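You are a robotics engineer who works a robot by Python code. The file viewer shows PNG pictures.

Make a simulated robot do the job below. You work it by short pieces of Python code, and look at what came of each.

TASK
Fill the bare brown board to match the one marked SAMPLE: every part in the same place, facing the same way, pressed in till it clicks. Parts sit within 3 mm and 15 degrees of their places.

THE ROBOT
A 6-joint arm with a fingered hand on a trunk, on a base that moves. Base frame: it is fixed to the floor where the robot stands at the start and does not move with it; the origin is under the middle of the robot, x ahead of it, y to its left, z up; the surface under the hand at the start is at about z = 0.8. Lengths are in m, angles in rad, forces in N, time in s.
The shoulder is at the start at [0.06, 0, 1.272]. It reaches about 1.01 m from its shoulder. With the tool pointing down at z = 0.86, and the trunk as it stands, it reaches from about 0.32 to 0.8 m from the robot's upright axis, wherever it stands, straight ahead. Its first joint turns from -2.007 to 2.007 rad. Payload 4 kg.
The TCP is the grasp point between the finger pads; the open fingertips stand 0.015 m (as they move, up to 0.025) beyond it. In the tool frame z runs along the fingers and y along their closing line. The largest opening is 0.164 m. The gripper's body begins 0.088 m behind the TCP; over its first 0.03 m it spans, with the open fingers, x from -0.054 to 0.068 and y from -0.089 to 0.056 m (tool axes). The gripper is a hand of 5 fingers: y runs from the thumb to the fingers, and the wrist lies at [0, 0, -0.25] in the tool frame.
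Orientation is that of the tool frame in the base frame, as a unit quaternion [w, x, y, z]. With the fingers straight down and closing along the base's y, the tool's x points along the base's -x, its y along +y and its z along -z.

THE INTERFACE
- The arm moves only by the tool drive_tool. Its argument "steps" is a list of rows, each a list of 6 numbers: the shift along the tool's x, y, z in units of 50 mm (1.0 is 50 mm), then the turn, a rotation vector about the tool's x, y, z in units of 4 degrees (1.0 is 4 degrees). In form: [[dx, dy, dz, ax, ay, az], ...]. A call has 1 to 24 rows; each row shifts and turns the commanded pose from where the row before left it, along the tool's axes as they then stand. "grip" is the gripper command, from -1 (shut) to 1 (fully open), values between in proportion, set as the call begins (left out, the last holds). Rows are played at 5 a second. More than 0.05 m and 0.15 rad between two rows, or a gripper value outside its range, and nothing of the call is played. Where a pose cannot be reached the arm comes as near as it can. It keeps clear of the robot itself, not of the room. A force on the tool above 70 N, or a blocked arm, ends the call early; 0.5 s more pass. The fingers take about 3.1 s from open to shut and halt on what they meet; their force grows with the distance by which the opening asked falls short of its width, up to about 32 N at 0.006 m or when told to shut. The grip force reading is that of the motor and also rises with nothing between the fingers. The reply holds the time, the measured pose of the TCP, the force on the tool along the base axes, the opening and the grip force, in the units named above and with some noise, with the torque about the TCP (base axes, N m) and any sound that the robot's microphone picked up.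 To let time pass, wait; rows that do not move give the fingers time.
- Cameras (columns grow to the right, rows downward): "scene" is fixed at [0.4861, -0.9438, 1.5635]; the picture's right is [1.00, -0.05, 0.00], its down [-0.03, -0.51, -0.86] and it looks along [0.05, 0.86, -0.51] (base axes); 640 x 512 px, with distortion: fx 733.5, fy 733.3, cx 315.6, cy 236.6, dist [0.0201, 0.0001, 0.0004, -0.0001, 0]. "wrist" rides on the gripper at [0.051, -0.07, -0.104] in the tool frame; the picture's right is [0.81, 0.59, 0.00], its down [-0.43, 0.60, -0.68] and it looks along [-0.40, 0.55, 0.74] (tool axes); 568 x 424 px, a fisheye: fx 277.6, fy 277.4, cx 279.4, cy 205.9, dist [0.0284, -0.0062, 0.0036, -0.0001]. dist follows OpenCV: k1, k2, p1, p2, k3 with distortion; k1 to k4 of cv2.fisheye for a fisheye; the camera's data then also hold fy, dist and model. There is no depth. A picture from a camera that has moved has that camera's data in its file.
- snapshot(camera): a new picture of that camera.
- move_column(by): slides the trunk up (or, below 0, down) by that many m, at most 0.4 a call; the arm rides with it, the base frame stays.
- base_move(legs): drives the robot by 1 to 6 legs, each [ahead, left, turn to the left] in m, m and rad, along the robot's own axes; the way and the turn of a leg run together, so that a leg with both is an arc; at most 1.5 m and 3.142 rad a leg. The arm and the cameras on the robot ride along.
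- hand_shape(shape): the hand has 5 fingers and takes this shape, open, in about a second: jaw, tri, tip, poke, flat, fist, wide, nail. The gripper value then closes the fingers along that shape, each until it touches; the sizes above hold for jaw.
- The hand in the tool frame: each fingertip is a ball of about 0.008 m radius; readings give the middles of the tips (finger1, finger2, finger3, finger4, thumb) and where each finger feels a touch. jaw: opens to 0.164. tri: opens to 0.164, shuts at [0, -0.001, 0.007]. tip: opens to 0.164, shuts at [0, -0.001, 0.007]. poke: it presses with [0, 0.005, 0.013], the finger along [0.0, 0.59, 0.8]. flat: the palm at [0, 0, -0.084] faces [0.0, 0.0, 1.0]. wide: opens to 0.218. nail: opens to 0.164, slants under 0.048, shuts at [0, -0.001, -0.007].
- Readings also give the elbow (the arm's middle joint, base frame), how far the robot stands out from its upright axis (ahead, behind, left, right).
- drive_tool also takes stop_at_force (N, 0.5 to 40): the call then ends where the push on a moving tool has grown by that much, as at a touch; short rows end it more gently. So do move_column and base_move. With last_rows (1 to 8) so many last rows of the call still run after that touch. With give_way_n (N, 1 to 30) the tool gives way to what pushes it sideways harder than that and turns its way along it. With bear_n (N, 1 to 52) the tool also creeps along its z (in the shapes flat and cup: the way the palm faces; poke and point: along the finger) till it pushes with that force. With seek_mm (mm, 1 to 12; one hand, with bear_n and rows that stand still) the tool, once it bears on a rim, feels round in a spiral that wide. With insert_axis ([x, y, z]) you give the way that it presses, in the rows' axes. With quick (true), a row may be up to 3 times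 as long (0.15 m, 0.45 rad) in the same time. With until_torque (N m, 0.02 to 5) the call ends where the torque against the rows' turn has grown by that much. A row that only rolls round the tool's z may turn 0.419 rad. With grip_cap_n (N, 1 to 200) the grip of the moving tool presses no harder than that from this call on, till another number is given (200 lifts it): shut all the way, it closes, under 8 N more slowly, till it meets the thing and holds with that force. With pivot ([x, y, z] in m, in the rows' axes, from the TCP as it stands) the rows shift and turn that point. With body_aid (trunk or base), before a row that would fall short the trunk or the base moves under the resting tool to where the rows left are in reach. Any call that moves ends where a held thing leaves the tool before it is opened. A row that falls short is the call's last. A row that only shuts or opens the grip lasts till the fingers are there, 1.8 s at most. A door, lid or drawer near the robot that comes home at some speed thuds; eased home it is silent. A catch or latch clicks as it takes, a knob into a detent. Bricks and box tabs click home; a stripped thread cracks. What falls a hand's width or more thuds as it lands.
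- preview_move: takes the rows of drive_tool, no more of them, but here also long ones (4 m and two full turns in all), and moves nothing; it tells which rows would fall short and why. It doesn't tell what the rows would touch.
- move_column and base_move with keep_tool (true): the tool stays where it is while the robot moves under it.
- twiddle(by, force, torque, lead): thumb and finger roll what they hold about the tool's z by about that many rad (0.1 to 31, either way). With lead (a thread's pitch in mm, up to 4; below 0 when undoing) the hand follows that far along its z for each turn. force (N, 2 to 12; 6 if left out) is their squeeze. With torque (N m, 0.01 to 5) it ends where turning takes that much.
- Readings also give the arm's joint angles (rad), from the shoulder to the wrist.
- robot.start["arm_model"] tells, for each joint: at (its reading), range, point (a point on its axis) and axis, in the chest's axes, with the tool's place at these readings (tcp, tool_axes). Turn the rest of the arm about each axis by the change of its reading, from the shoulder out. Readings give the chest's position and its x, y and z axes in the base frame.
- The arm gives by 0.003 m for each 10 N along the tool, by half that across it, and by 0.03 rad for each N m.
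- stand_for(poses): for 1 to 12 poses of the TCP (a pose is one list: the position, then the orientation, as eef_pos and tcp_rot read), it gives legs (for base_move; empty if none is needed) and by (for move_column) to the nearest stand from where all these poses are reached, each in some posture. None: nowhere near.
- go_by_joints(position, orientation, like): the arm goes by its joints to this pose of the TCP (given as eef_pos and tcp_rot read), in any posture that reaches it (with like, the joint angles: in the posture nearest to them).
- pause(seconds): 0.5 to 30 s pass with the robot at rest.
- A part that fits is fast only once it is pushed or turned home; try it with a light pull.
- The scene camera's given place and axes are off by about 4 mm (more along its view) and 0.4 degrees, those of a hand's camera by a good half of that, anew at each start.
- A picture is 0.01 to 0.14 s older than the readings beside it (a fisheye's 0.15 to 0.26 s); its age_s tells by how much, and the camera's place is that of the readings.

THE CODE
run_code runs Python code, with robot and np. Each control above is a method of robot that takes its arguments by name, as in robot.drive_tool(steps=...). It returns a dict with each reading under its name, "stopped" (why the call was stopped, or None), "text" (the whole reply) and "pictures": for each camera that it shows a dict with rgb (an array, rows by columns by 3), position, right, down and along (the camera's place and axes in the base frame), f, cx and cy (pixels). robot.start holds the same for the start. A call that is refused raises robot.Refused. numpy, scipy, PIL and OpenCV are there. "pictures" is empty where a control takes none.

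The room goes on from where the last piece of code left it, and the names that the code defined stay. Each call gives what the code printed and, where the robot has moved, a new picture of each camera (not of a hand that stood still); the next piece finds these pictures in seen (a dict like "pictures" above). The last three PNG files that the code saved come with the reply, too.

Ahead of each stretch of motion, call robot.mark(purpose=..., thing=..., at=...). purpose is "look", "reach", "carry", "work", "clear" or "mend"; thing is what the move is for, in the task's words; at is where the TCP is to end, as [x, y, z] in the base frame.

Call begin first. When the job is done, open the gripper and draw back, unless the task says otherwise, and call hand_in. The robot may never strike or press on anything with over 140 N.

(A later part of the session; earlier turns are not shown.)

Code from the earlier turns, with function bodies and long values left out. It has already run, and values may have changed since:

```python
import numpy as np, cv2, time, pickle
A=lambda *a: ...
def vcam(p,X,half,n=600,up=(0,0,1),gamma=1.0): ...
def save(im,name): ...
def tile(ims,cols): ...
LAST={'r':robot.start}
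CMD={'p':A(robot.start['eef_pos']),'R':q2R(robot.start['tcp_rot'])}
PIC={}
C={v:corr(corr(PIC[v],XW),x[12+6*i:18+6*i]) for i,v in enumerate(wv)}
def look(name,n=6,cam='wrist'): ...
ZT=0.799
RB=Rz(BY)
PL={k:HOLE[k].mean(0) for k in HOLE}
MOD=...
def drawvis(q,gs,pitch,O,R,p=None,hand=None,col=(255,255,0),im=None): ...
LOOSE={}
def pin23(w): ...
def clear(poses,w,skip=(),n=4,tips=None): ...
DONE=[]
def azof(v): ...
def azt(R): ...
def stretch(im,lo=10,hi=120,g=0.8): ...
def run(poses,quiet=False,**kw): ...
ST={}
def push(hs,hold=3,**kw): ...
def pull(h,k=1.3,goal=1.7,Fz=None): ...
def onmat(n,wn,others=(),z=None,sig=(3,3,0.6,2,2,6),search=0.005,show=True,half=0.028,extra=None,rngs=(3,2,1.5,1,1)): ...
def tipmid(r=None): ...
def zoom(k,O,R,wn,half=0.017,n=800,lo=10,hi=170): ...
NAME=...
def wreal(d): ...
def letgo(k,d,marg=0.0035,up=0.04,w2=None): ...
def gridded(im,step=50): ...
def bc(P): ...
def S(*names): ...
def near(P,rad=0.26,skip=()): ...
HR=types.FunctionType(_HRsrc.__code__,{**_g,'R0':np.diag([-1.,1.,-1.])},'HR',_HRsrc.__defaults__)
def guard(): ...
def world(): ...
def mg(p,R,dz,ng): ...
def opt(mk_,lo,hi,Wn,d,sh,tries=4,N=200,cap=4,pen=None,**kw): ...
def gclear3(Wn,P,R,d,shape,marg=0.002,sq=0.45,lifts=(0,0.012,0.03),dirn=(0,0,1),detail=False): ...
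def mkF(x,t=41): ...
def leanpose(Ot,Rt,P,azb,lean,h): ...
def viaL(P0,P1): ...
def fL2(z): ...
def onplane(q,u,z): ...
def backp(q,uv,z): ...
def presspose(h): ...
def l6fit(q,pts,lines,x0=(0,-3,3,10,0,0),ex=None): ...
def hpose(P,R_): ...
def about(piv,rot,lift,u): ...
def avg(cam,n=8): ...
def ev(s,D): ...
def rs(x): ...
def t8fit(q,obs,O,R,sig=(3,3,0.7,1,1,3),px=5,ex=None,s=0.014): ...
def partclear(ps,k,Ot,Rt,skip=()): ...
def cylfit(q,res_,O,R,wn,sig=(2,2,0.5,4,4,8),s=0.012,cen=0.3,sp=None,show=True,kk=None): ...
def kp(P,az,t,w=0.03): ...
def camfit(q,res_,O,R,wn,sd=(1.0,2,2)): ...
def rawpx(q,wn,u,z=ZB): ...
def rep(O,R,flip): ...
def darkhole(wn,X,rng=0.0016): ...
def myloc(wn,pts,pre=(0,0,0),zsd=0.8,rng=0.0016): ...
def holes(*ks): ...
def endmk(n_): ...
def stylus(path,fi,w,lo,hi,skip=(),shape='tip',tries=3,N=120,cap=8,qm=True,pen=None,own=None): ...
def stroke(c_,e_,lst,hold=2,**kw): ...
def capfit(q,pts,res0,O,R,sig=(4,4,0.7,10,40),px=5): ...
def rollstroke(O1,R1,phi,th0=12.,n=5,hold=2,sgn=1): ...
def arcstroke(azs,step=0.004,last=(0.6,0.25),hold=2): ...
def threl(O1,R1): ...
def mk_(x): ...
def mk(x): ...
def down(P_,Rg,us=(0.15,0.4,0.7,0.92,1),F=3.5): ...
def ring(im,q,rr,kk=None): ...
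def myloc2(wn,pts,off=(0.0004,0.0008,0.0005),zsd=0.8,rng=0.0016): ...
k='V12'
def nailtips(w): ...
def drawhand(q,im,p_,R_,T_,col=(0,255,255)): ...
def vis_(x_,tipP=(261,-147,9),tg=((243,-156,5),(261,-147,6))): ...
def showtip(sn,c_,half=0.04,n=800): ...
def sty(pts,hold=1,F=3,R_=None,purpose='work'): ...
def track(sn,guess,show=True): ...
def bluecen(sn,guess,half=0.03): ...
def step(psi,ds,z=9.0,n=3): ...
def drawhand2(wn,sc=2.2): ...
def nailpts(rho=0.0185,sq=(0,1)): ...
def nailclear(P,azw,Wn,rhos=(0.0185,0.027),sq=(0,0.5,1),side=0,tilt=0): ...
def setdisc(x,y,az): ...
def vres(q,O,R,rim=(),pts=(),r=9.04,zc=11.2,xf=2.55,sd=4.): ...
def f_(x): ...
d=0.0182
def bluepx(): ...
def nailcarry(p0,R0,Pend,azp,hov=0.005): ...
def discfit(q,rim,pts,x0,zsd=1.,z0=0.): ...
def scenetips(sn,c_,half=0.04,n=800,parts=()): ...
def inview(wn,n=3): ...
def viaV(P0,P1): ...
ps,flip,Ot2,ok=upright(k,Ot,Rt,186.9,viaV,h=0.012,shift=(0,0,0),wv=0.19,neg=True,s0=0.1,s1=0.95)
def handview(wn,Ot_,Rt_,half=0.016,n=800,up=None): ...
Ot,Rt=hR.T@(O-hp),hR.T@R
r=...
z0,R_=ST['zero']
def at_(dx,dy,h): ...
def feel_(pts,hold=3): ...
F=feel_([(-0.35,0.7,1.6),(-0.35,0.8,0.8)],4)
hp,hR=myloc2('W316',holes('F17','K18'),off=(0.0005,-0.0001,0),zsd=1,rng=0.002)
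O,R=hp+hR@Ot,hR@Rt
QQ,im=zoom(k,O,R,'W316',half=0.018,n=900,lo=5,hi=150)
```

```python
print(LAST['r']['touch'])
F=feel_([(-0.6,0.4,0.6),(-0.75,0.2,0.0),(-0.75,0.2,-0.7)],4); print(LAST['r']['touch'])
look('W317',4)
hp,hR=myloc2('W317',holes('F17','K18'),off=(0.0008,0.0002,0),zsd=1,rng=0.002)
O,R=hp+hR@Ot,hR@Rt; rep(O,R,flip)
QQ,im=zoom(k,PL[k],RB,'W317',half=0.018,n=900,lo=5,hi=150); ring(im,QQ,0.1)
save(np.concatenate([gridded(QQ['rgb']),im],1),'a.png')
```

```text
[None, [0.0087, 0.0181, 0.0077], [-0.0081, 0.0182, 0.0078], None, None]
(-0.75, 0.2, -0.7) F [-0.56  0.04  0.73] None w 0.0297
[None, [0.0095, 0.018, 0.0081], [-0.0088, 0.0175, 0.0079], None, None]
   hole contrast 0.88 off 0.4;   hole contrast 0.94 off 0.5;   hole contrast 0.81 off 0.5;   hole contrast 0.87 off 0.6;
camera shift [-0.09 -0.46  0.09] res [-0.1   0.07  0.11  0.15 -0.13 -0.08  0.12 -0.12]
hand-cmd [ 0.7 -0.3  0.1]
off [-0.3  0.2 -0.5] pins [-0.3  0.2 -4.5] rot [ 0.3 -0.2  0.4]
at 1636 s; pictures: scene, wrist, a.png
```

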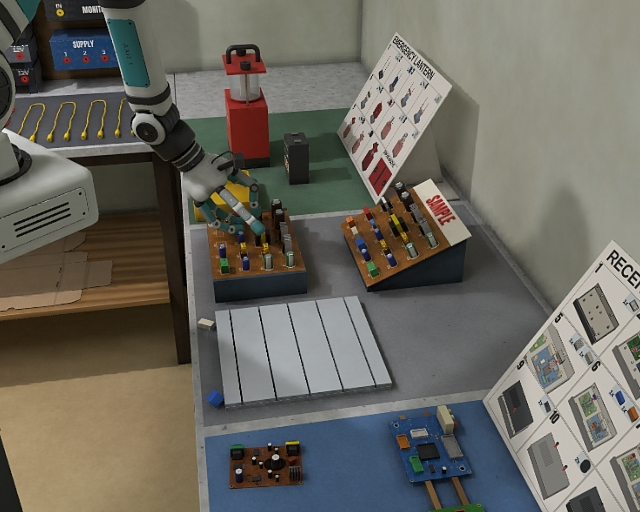

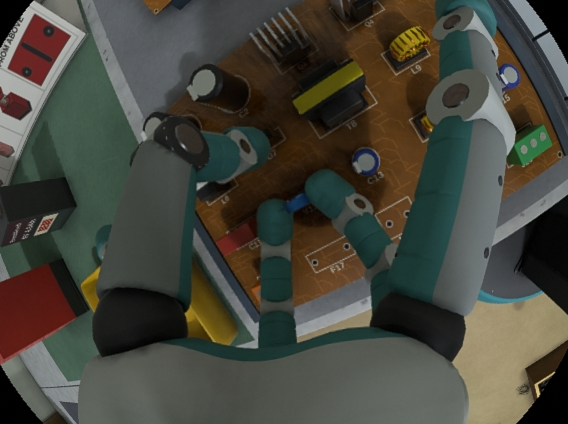

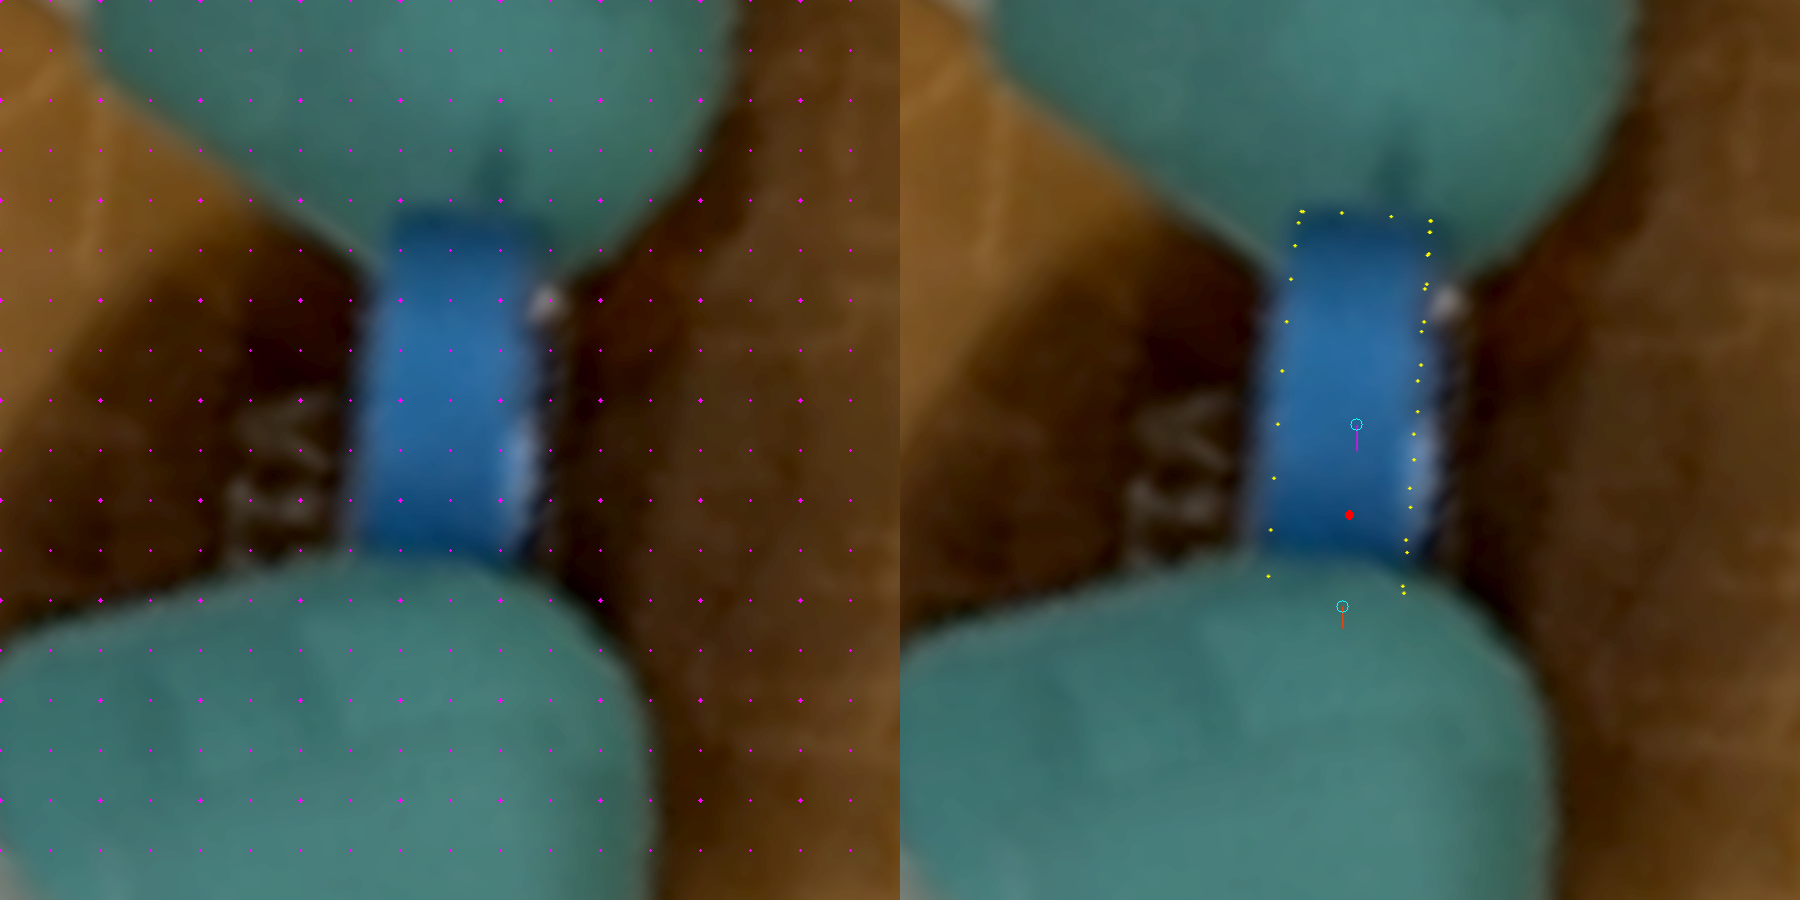

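```python
F=feel_([(-0.7,0.2,-1.4),(-0.7,0.2,-2.1),(-0.7,0.2,-2.7)],3); print(LAST['r']['touch'])
if not LAST['r'].get('heard') and F[2]<2.5:
    F=feel_([(-0.7,0.2,-3.3),(-0.7,0.2,-3.9)],3); print(LAST['r']['touch'])
look('W318',4)
hp,hR=myloc2('W318',holes('F17','K18'),off=(0.0006,-0.0002,0.0004),zsd=1,rng=0.002)
O,R=hp+hR@Ot,hR@Rt; rep(O,R,flip)
QQ,im=zoom(k,PL[k],RB,'W318',half=0.018,n=900,lo=5,hi=150); ring(im,QQ,0.1)
save(np.concatenate([gridded(QQ['rgb']),im],1),'a.png')
```

```text
(-0.7, 0.2, -2.7) F [-0.06  0.22  1.47] snap w 0.0297
[None, [0.0088, 0.017, 0.008], [-0.0094, 0.0164, 0.0084], None, None]
   hole contrast 0.89 off 0.4;   hole contrast 0.93 off 0.6;   hole contrast 0.82 off 0.4;   hole contrast 0.85 off 0.4;
camera shift [-0.3  -0.31 -0.15] res [-0.06  0.09  0.23  0.27 -0.21 -0.2   0.05 -0.13]
hand-cmd [ 0.3 -0.5  0.3]
off [-0.7  0.  -2.3] pins [-0.7  0.  -6.3] rot [ 0.3 -0.1  0.3]
at 1641 s; pictures: scene, wrist, a.png
```

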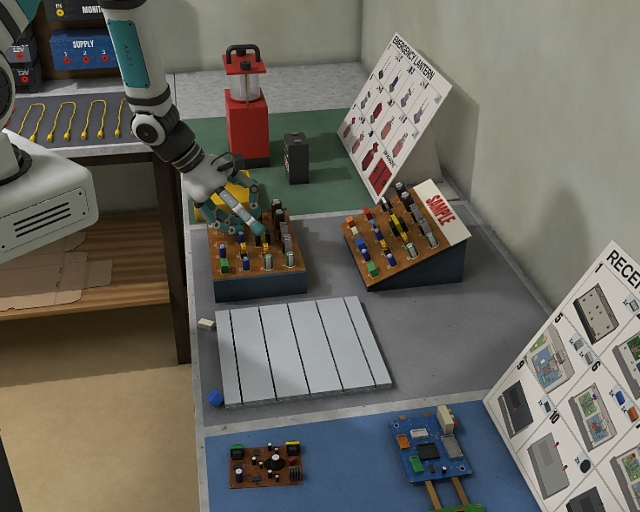

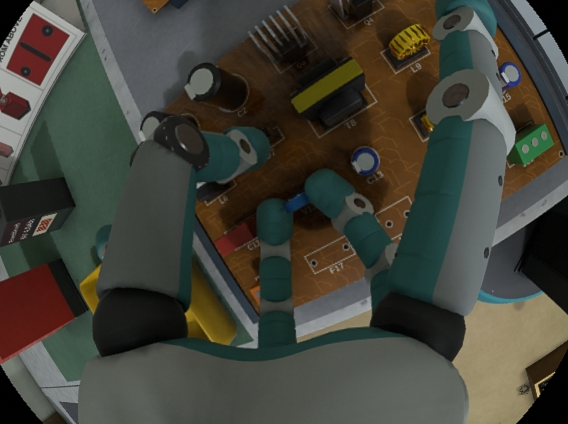

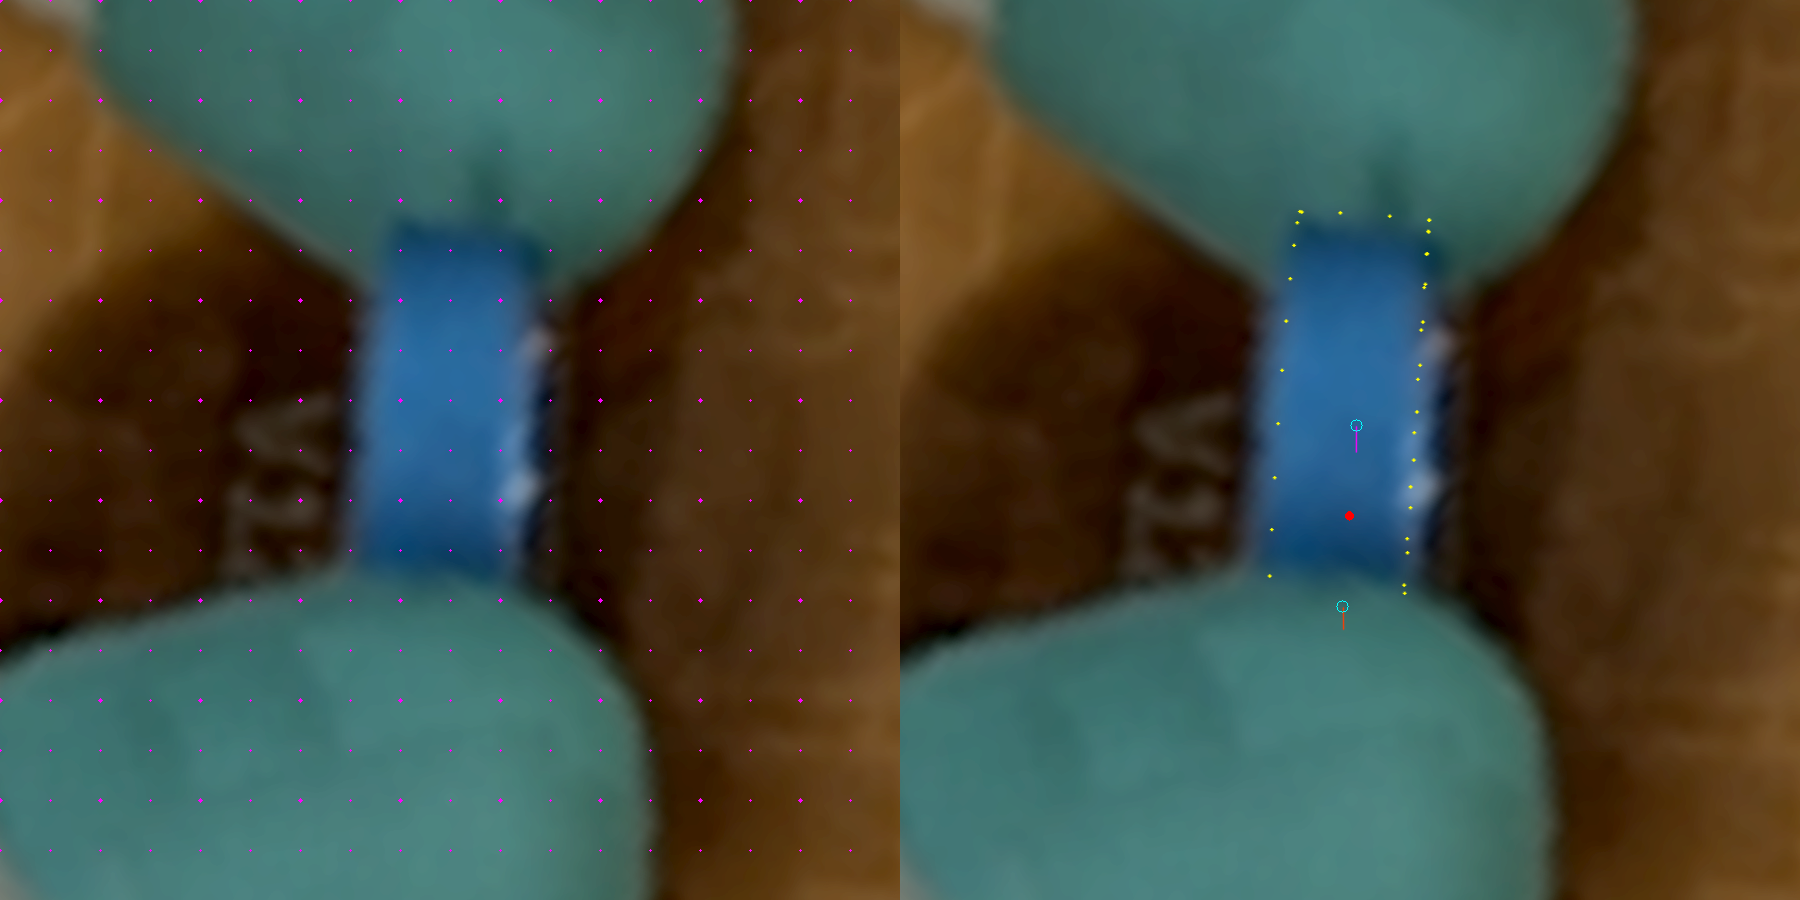

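```python
ST['zero']=at_(-0.5,0.2,0)
ok=pull(-2.7,1.15,goal=1.4,Fz=1.47); print(ok)
for marg in (0.0012,0.002):
    wo=wreal(d+2*marg); Rc_=CMD['R']; p0=CMD['p']+A(0,0,min(ST.get('Fz',0),0)/1.4e3); d1=-Rc_[:,1]*(pin23(wo)[1]-tipmid()[1])
    print(round(wo,4),np.round(RB.T@d1*1e3,1),clear([(p0+d1+A(0,0,h),Rc_) for h in (0,0.005,0.01,0.02)],wo,n=3))
```

```text
t 1643.8 p [0.4172 0.3031 0.8742] err [-1.  -2.1 -0.6] rot [0.1 0.4 0.4] F [-0.17, -0.15, -0.33] w 0.0294 gf 2.1   {2: [8.8, 18.0, 7.8], 3: [-8.1, 17.9, 8.9]}
t 1644.8 p [0.4164 0.3036 0.8753] err [-1.8 -1.6 -0.5] rot [0.1 0.4 0.4] F [-0.26, -0.42, -1.14] w 0.0294 gf 2.2   {2: [9.0, 17.6, 8.6], 3: [-8.2, 19.8, 9.0]}
  holds at 1.1 N
True
0.0415 [ 4.3 -0.   3.1] [(0.7, 'bC11', 'f3.0', 0), (2.9, 'bJ16', 'f3.1', 0), (5.1, 'board', 'f3.n', 0)]
0.0442 [ 5.1 -0.1  3.7] [(0.0, 'bC11', 'f3.0', 0), (2.9, 'bJ16', 'f3.1', 0), (5.1, 'board', 'f3.n', 0)]
at 1645 s; pictures: scene, wrist
```

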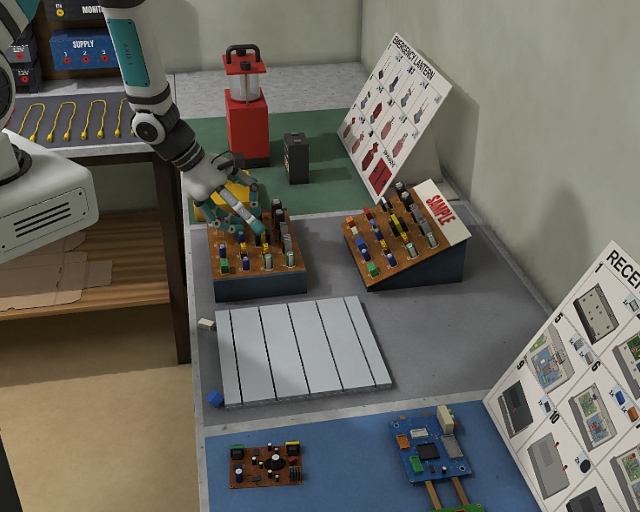

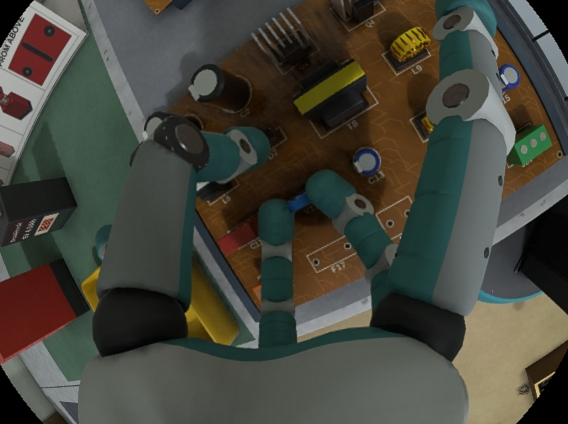

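```python
r=letgo(k,d,0.0012,up=0.04); print(len(DONE))
look('S154',12,'scene'); ims=[]
for n_ in ('F17','K18'):
    L=LOOSE[n_]; q=vcam(C['S154'],L['O']+L['R'][:,2]*0.007,0.04,800); q['rgb']=stretch(q['rgb'],5,220,0.8); ims.append(drawvis(q,MOD[n_]['g'],MOD[n_]['pitch'],L['O'],L['R']))
save(np.concatenate(ims,1),'a.png')
print([(kk,np.round(A(v) if not callable(v) else 0,3)) for kk,v in []])
W_=world(); print(list(W_.keys()))
```

```text
t 1647.8 p [0.4206 0.304  0.9186] err [-1.9 -1.6  0.5] rot [0.1 0.4 0.4] F [0.6, -0.1, 0.5] w 0.0413 gf 0.1   
18
[]
['table', 'plate', 'board', 'sample', 'stand', 'wall', 'poster2', 'poster1', 'bin', 'battery', 'lantern', 'pcb', 'sC1', 'sC2', 'sQ3', 'sQ4', 'sC5', 'sL6', 'sD7', 'sT8', 'sL9', 'sC10', 'sC11', 'sV12', 'sC13', 'sL14', 'sC15', 'sJ16', 'sF17', 'sK18', 'sC19', 'sJ20', 'K18', 'F17', 'bC1', 'bC11', 'bJ20', 'bJ16', 'bQ3', 'bQ4', 'bC10', 'bC2', 'bD7', 'bC13', 'bL9', 'bL14', 'bL6', 'bT8', 'bC5', 'bC15', 'bC19', 'bV12']
at 1648 s; pictures: scene, wrist, a.png
```

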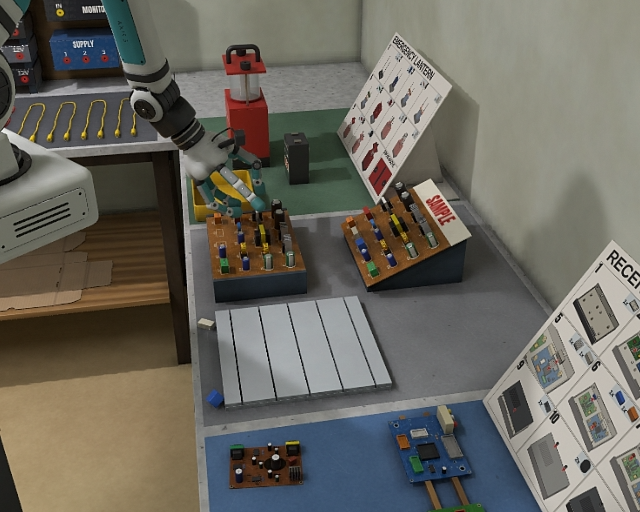

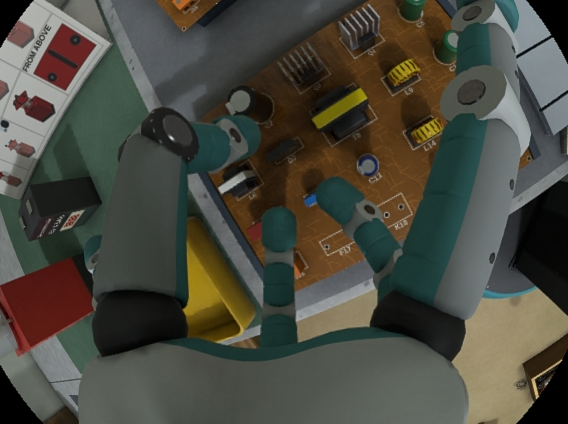

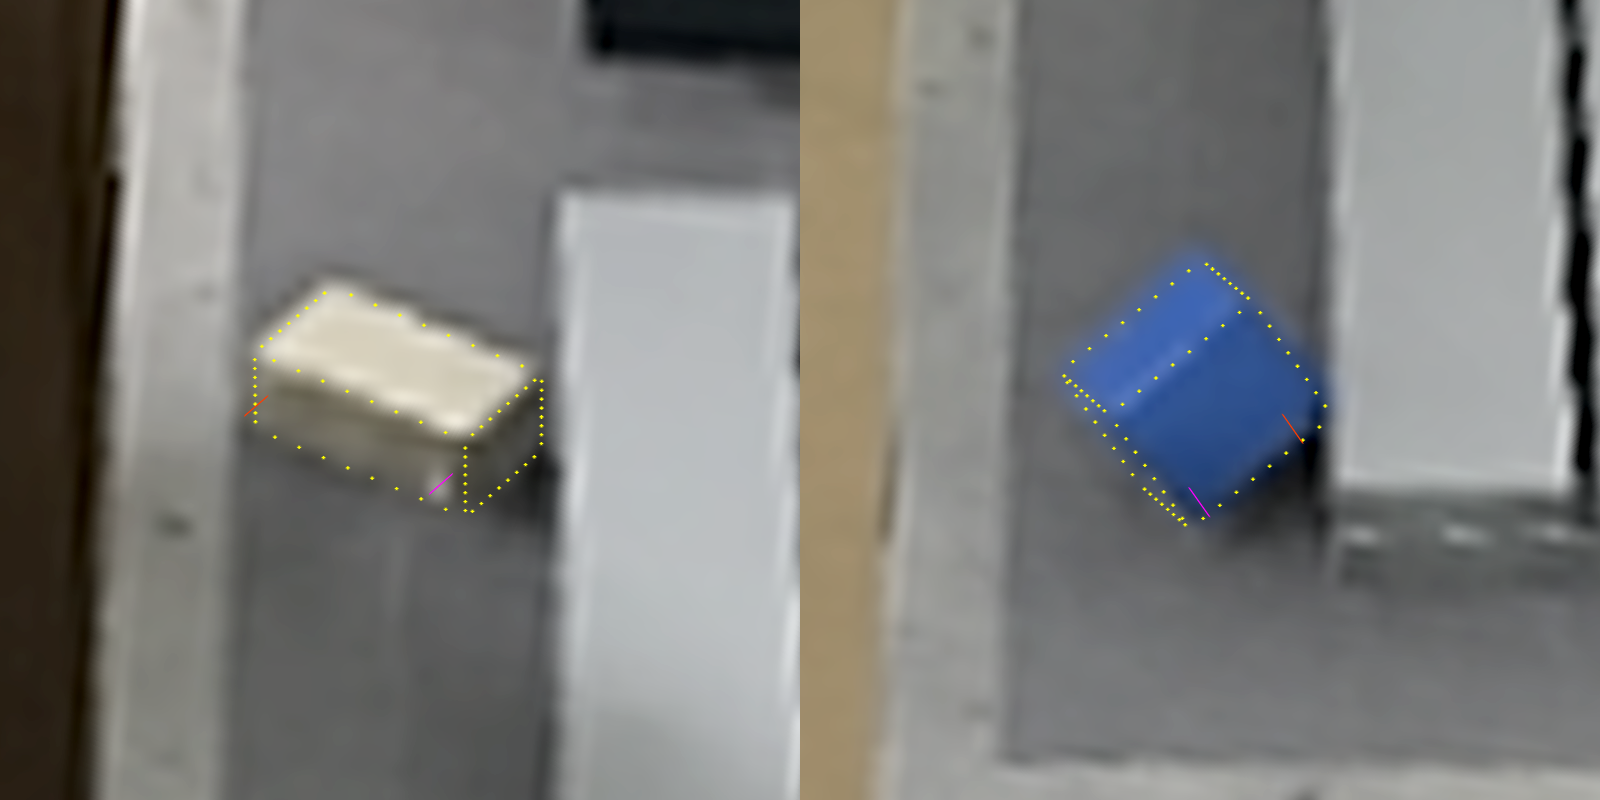

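```python
guard(); k='F17'; n0='F17'; L=LOOSE[n0]
ims=onmat('F17','S154',sig=(2,2,0.05,0.05,0.05,5),search=0.003,show=False)
import copy
LK=copy.deepcopy(LOOSE['K18']); print(np.round(bc(L['O']+L['R'][:,2]*0.0067),1))
save(tile(ims,len(ims)),'a.png')
cF=L['O']+L['R'][:,2]*0.0067; aF=azof(L['R'][:,2]); Wf=near(cF,0.3,('F17','table'))
for base in (90,-90):
    def mk_(x): 
        P_=cF+L['R'][:,1]*x[3]/1e3; P_[2]=ZT+x[4]/1e3; return P_,HR(aF+base+x[0],x[1],x[2])
    x,P_,R_=opt(mk_,(-12,0,-3,-3,8.6),(12,50,3,3,9.5),Wf,0.0134,'tip',cap=5,marg=0.0025,sq=0.3)
    p_=P_-R_@pin23(0.03); print('   ',np.round(azt(R_)),mg(p_,R_,0,False),mg(p_,R_,0,True),clear([(p_,R_)],0.035,skip=('F17',),n=3))
```

```text
F17 centre [0.356  0.0643 0.8041] moved [-0.1  0.6 -0. ] az 60.9 pitch 0.2 roll 0.1 score 0.75
[-119.7 -184.6    5.1]
tip [ 5.4 34.6 -3.  -3.   8.6] [-122.2 -182.8    8.6] [(3.2, 'board', 'f4.0s'), (3.2, 'plate', 'f3.n'), (3.4, 'bC15', 'f4.0'), (11.3, 'bJ20', 'f4.1s'), (22.2, 'mat', 'idle')]
    [158.  35.] 0.14(q3) 0.14(q3) [(-1.4, 'table', 'f2.n', 0), (1.7, 'bC15', 'f4.0', 0), (5.1, 'plate', 'f3.n', 0)]
tip [12.   0.   3.  -3.   9.5] [-122.2 -182.8    9.5] [(-0.6, 'plate', 'f2.0'), (0.5, 'mat', 'idle'), (18.2, 'board', 'f1.1s'), (34.1, 'bJ20', 'f1.1s'), (41.6, 'bC19', 'f1.0')]
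    [-17.  -0.] -0.11(q4) 0.16(q3) [(-1.9, 'plate', 'f2.0', 0), (-0.2, 'table', 'f3.n', 0), (17.7, 'board', 'f1.1', 0)]
at 1648 s; pictures: a.png
```

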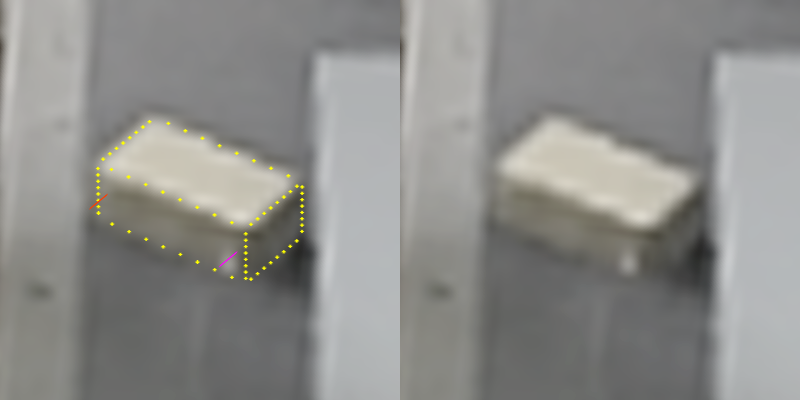

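```python
guard()
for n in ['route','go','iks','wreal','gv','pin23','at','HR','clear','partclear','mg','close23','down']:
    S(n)
```

```text
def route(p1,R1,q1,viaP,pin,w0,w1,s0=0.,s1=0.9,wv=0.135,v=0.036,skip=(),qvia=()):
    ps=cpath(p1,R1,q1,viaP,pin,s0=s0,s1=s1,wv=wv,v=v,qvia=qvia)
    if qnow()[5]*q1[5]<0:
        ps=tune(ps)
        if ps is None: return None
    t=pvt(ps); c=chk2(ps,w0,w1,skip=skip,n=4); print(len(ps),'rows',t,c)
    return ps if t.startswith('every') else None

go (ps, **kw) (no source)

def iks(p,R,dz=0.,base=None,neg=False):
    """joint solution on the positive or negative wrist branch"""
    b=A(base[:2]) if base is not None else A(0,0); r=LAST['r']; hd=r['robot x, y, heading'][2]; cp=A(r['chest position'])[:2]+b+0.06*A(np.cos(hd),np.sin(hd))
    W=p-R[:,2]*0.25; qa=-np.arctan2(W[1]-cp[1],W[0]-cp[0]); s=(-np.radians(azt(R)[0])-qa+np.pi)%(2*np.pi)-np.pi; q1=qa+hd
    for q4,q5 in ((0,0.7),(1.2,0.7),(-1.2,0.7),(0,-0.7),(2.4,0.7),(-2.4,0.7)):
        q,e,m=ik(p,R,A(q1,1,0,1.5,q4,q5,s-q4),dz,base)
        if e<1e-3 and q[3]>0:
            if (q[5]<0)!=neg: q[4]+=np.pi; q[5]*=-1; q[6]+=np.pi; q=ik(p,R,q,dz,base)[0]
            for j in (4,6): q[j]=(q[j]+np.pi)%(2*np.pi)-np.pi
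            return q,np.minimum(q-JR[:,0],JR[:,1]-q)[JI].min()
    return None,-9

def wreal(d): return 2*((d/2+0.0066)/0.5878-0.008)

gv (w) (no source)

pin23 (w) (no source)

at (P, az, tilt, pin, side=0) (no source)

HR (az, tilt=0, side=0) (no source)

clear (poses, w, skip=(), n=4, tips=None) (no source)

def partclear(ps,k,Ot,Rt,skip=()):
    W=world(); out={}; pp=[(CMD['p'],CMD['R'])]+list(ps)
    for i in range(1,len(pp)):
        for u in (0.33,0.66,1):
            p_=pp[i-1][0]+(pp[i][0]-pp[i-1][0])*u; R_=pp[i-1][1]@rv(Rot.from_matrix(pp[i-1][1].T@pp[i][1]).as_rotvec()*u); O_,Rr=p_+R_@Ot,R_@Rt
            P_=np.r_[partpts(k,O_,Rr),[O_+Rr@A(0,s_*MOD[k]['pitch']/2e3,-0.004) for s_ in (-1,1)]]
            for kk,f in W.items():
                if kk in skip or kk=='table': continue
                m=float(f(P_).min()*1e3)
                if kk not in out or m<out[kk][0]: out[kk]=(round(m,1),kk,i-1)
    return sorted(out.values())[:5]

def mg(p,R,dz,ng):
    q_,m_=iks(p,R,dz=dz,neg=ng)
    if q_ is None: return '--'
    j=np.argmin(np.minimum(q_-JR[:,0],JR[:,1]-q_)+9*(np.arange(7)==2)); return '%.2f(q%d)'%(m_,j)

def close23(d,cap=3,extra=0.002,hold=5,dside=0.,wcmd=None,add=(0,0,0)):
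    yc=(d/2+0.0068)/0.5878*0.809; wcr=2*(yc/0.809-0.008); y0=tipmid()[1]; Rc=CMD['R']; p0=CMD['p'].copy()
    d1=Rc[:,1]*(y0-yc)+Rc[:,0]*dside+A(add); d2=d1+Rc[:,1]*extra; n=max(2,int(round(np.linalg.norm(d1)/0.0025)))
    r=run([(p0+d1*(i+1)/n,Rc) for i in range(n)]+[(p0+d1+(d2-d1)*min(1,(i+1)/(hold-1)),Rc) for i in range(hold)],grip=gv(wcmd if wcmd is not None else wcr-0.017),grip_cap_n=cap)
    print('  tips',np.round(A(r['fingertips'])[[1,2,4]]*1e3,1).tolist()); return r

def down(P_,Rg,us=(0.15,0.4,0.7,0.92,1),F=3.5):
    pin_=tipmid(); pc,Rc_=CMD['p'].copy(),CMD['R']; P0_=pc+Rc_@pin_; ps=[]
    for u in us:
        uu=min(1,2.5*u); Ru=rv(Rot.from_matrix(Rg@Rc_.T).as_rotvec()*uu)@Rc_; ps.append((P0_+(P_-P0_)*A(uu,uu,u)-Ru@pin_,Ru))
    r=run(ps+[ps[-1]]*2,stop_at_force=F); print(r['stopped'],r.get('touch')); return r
at 1648 s; pictures: none, as the robot has not moved
```

```python
from PIL import Image
look('S155',4,'scene'); look('W319',4)
Image.fromarray(PIC['S155']['rgb'].astype(np.uint8)).resize((1280,1024),Image.LANCZOS).save('s.png')
Image.fromarray(PIC['W319']['rgb'].astype(np.uint8)).resize((1136,848),Image.LANCZOS).save('w.png')
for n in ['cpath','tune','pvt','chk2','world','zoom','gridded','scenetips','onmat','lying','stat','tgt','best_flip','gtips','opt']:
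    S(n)
print(LOOSE.keys(), MOD['F17'], MOD['K18'])
print({kk:np.round(bc(v),1).tolist() for kk,v in PL.items()})
```

```text
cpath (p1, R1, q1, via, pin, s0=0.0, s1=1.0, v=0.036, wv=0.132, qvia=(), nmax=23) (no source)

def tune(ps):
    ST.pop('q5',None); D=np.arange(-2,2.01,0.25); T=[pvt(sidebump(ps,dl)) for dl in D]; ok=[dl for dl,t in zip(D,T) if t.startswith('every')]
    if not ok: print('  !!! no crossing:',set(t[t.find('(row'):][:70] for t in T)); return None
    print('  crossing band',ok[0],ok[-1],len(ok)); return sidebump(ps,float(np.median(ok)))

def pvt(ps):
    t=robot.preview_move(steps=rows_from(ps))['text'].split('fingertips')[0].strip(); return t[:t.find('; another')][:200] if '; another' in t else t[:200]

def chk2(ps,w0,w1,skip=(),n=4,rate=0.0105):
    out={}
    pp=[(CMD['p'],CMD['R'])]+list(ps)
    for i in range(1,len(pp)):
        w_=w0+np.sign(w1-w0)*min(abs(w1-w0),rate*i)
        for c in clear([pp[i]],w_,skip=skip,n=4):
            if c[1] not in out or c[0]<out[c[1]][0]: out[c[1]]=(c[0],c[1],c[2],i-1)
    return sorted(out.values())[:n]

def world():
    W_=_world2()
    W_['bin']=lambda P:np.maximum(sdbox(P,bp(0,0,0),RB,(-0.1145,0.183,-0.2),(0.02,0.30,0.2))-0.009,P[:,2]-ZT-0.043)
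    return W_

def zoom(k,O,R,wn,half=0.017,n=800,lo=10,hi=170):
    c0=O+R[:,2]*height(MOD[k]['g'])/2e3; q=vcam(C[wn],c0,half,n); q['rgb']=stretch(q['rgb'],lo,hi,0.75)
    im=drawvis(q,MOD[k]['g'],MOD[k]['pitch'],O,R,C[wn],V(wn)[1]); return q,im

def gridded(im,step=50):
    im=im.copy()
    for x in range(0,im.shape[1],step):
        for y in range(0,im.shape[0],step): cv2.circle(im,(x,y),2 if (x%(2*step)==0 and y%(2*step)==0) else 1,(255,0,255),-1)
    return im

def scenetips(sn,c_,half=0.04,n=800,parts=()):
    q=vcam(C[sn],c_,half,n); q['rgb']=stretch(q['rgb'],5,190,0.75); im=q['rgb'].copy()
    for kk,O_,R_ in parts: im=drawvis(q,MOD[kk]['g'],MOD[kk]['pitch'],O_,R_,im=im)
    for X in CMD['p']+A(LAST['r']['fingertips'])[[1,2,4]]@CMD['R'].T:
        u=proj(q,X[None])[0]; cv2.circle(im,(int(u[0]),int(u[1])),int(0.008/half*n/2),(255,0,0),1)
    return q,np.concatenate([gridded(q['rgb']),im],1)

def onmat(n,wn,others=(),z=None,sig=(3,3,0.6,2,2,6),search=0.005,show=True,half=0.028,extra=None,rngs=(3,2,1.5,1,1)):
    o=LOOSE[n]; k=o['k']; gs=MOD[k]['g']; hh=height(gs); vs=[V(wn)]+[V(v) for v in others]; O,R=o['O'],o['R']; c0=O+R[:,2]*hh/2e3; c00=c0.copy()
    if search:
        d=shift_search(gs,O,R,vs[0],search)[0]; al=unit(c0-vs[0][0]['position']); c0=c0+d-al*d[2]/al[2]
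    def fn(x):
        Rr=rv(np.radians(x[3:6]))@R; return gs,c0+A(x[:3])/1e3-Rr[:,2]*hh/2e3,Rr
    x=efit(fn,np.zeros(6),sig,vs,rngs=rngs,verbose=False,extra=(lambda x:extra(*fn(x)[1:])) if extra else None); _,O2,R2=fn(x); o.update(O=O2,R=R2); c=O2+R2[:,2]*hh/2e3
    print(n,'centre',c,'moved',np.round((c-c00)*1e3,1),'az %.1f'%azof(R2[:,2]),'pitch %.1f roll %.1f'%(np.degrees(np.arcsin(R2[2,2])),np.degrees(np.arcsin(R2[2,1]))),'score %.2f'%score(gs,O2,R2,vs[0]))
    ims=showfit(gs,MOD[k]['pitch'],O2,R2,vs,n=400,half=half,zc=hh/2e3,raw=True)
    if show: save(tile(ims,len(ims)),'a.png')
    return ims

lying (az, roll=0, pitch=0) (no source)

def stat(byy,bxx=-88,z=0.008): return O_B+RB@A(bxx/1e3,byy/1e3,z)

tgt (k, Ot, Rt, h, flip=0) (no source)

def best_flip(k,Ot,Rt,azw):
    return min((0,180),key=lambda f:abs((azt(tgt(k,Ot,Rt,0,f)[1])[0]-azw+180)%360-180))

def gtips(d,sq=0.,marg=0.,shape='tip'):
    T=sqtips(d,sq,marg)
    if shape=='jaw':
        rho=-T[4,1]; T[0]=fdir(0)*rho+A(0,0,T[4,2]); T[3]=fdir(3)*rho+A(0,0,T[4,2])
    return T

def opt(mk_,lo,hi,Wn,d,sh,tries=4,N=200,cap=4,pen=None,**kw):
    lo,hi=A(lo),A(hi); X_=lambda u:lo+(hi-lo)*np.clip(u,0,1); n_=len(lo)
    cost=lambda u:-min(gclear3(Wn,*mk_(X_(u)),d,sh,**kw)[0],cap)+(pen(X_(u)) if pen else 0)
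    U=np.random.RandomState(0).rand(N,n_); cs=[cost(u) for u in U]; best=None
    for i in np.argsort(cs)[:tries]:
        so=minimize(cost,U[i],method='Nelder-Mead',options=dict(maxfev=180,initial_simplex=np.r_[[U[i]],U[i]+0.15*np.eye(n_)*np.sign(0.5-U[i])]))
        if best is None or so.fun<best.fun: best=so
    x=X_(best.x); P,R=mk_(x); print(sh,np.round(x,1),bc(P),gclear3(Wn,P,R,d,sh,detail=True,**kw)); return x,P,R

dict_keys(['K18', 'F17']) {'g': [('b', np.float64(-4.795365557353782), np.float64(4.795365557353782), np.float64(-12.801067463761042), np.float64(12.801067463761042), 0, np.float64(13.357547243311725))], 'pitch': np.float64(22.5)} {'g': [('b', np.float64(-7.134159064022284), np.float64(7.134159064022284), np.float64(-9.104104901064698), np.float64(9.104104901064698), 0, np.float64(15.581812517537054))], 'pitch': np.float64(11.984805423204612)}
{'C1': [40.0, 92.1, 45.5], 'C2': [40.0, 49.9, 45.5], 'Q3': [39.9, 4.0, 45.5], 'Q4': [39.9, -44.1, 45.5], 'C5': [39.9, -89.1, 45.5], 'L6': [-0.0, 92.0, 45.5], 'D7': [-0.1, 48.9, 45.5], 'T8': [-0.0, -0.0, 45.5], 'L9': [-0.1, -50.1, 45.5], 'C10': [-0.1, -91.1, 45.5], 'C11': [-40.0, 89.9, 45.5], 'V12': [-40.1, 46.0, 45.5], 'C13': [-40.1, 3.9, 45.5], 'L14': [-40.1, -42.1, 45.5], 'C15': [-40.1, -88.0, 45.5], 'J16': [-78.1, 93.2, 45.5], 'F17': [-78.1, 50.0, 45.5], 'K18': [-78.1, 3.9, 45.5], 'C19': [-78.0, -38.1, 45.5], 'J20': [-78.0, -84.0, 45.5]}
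at 1648 s; pictures: s.png, w.png
```

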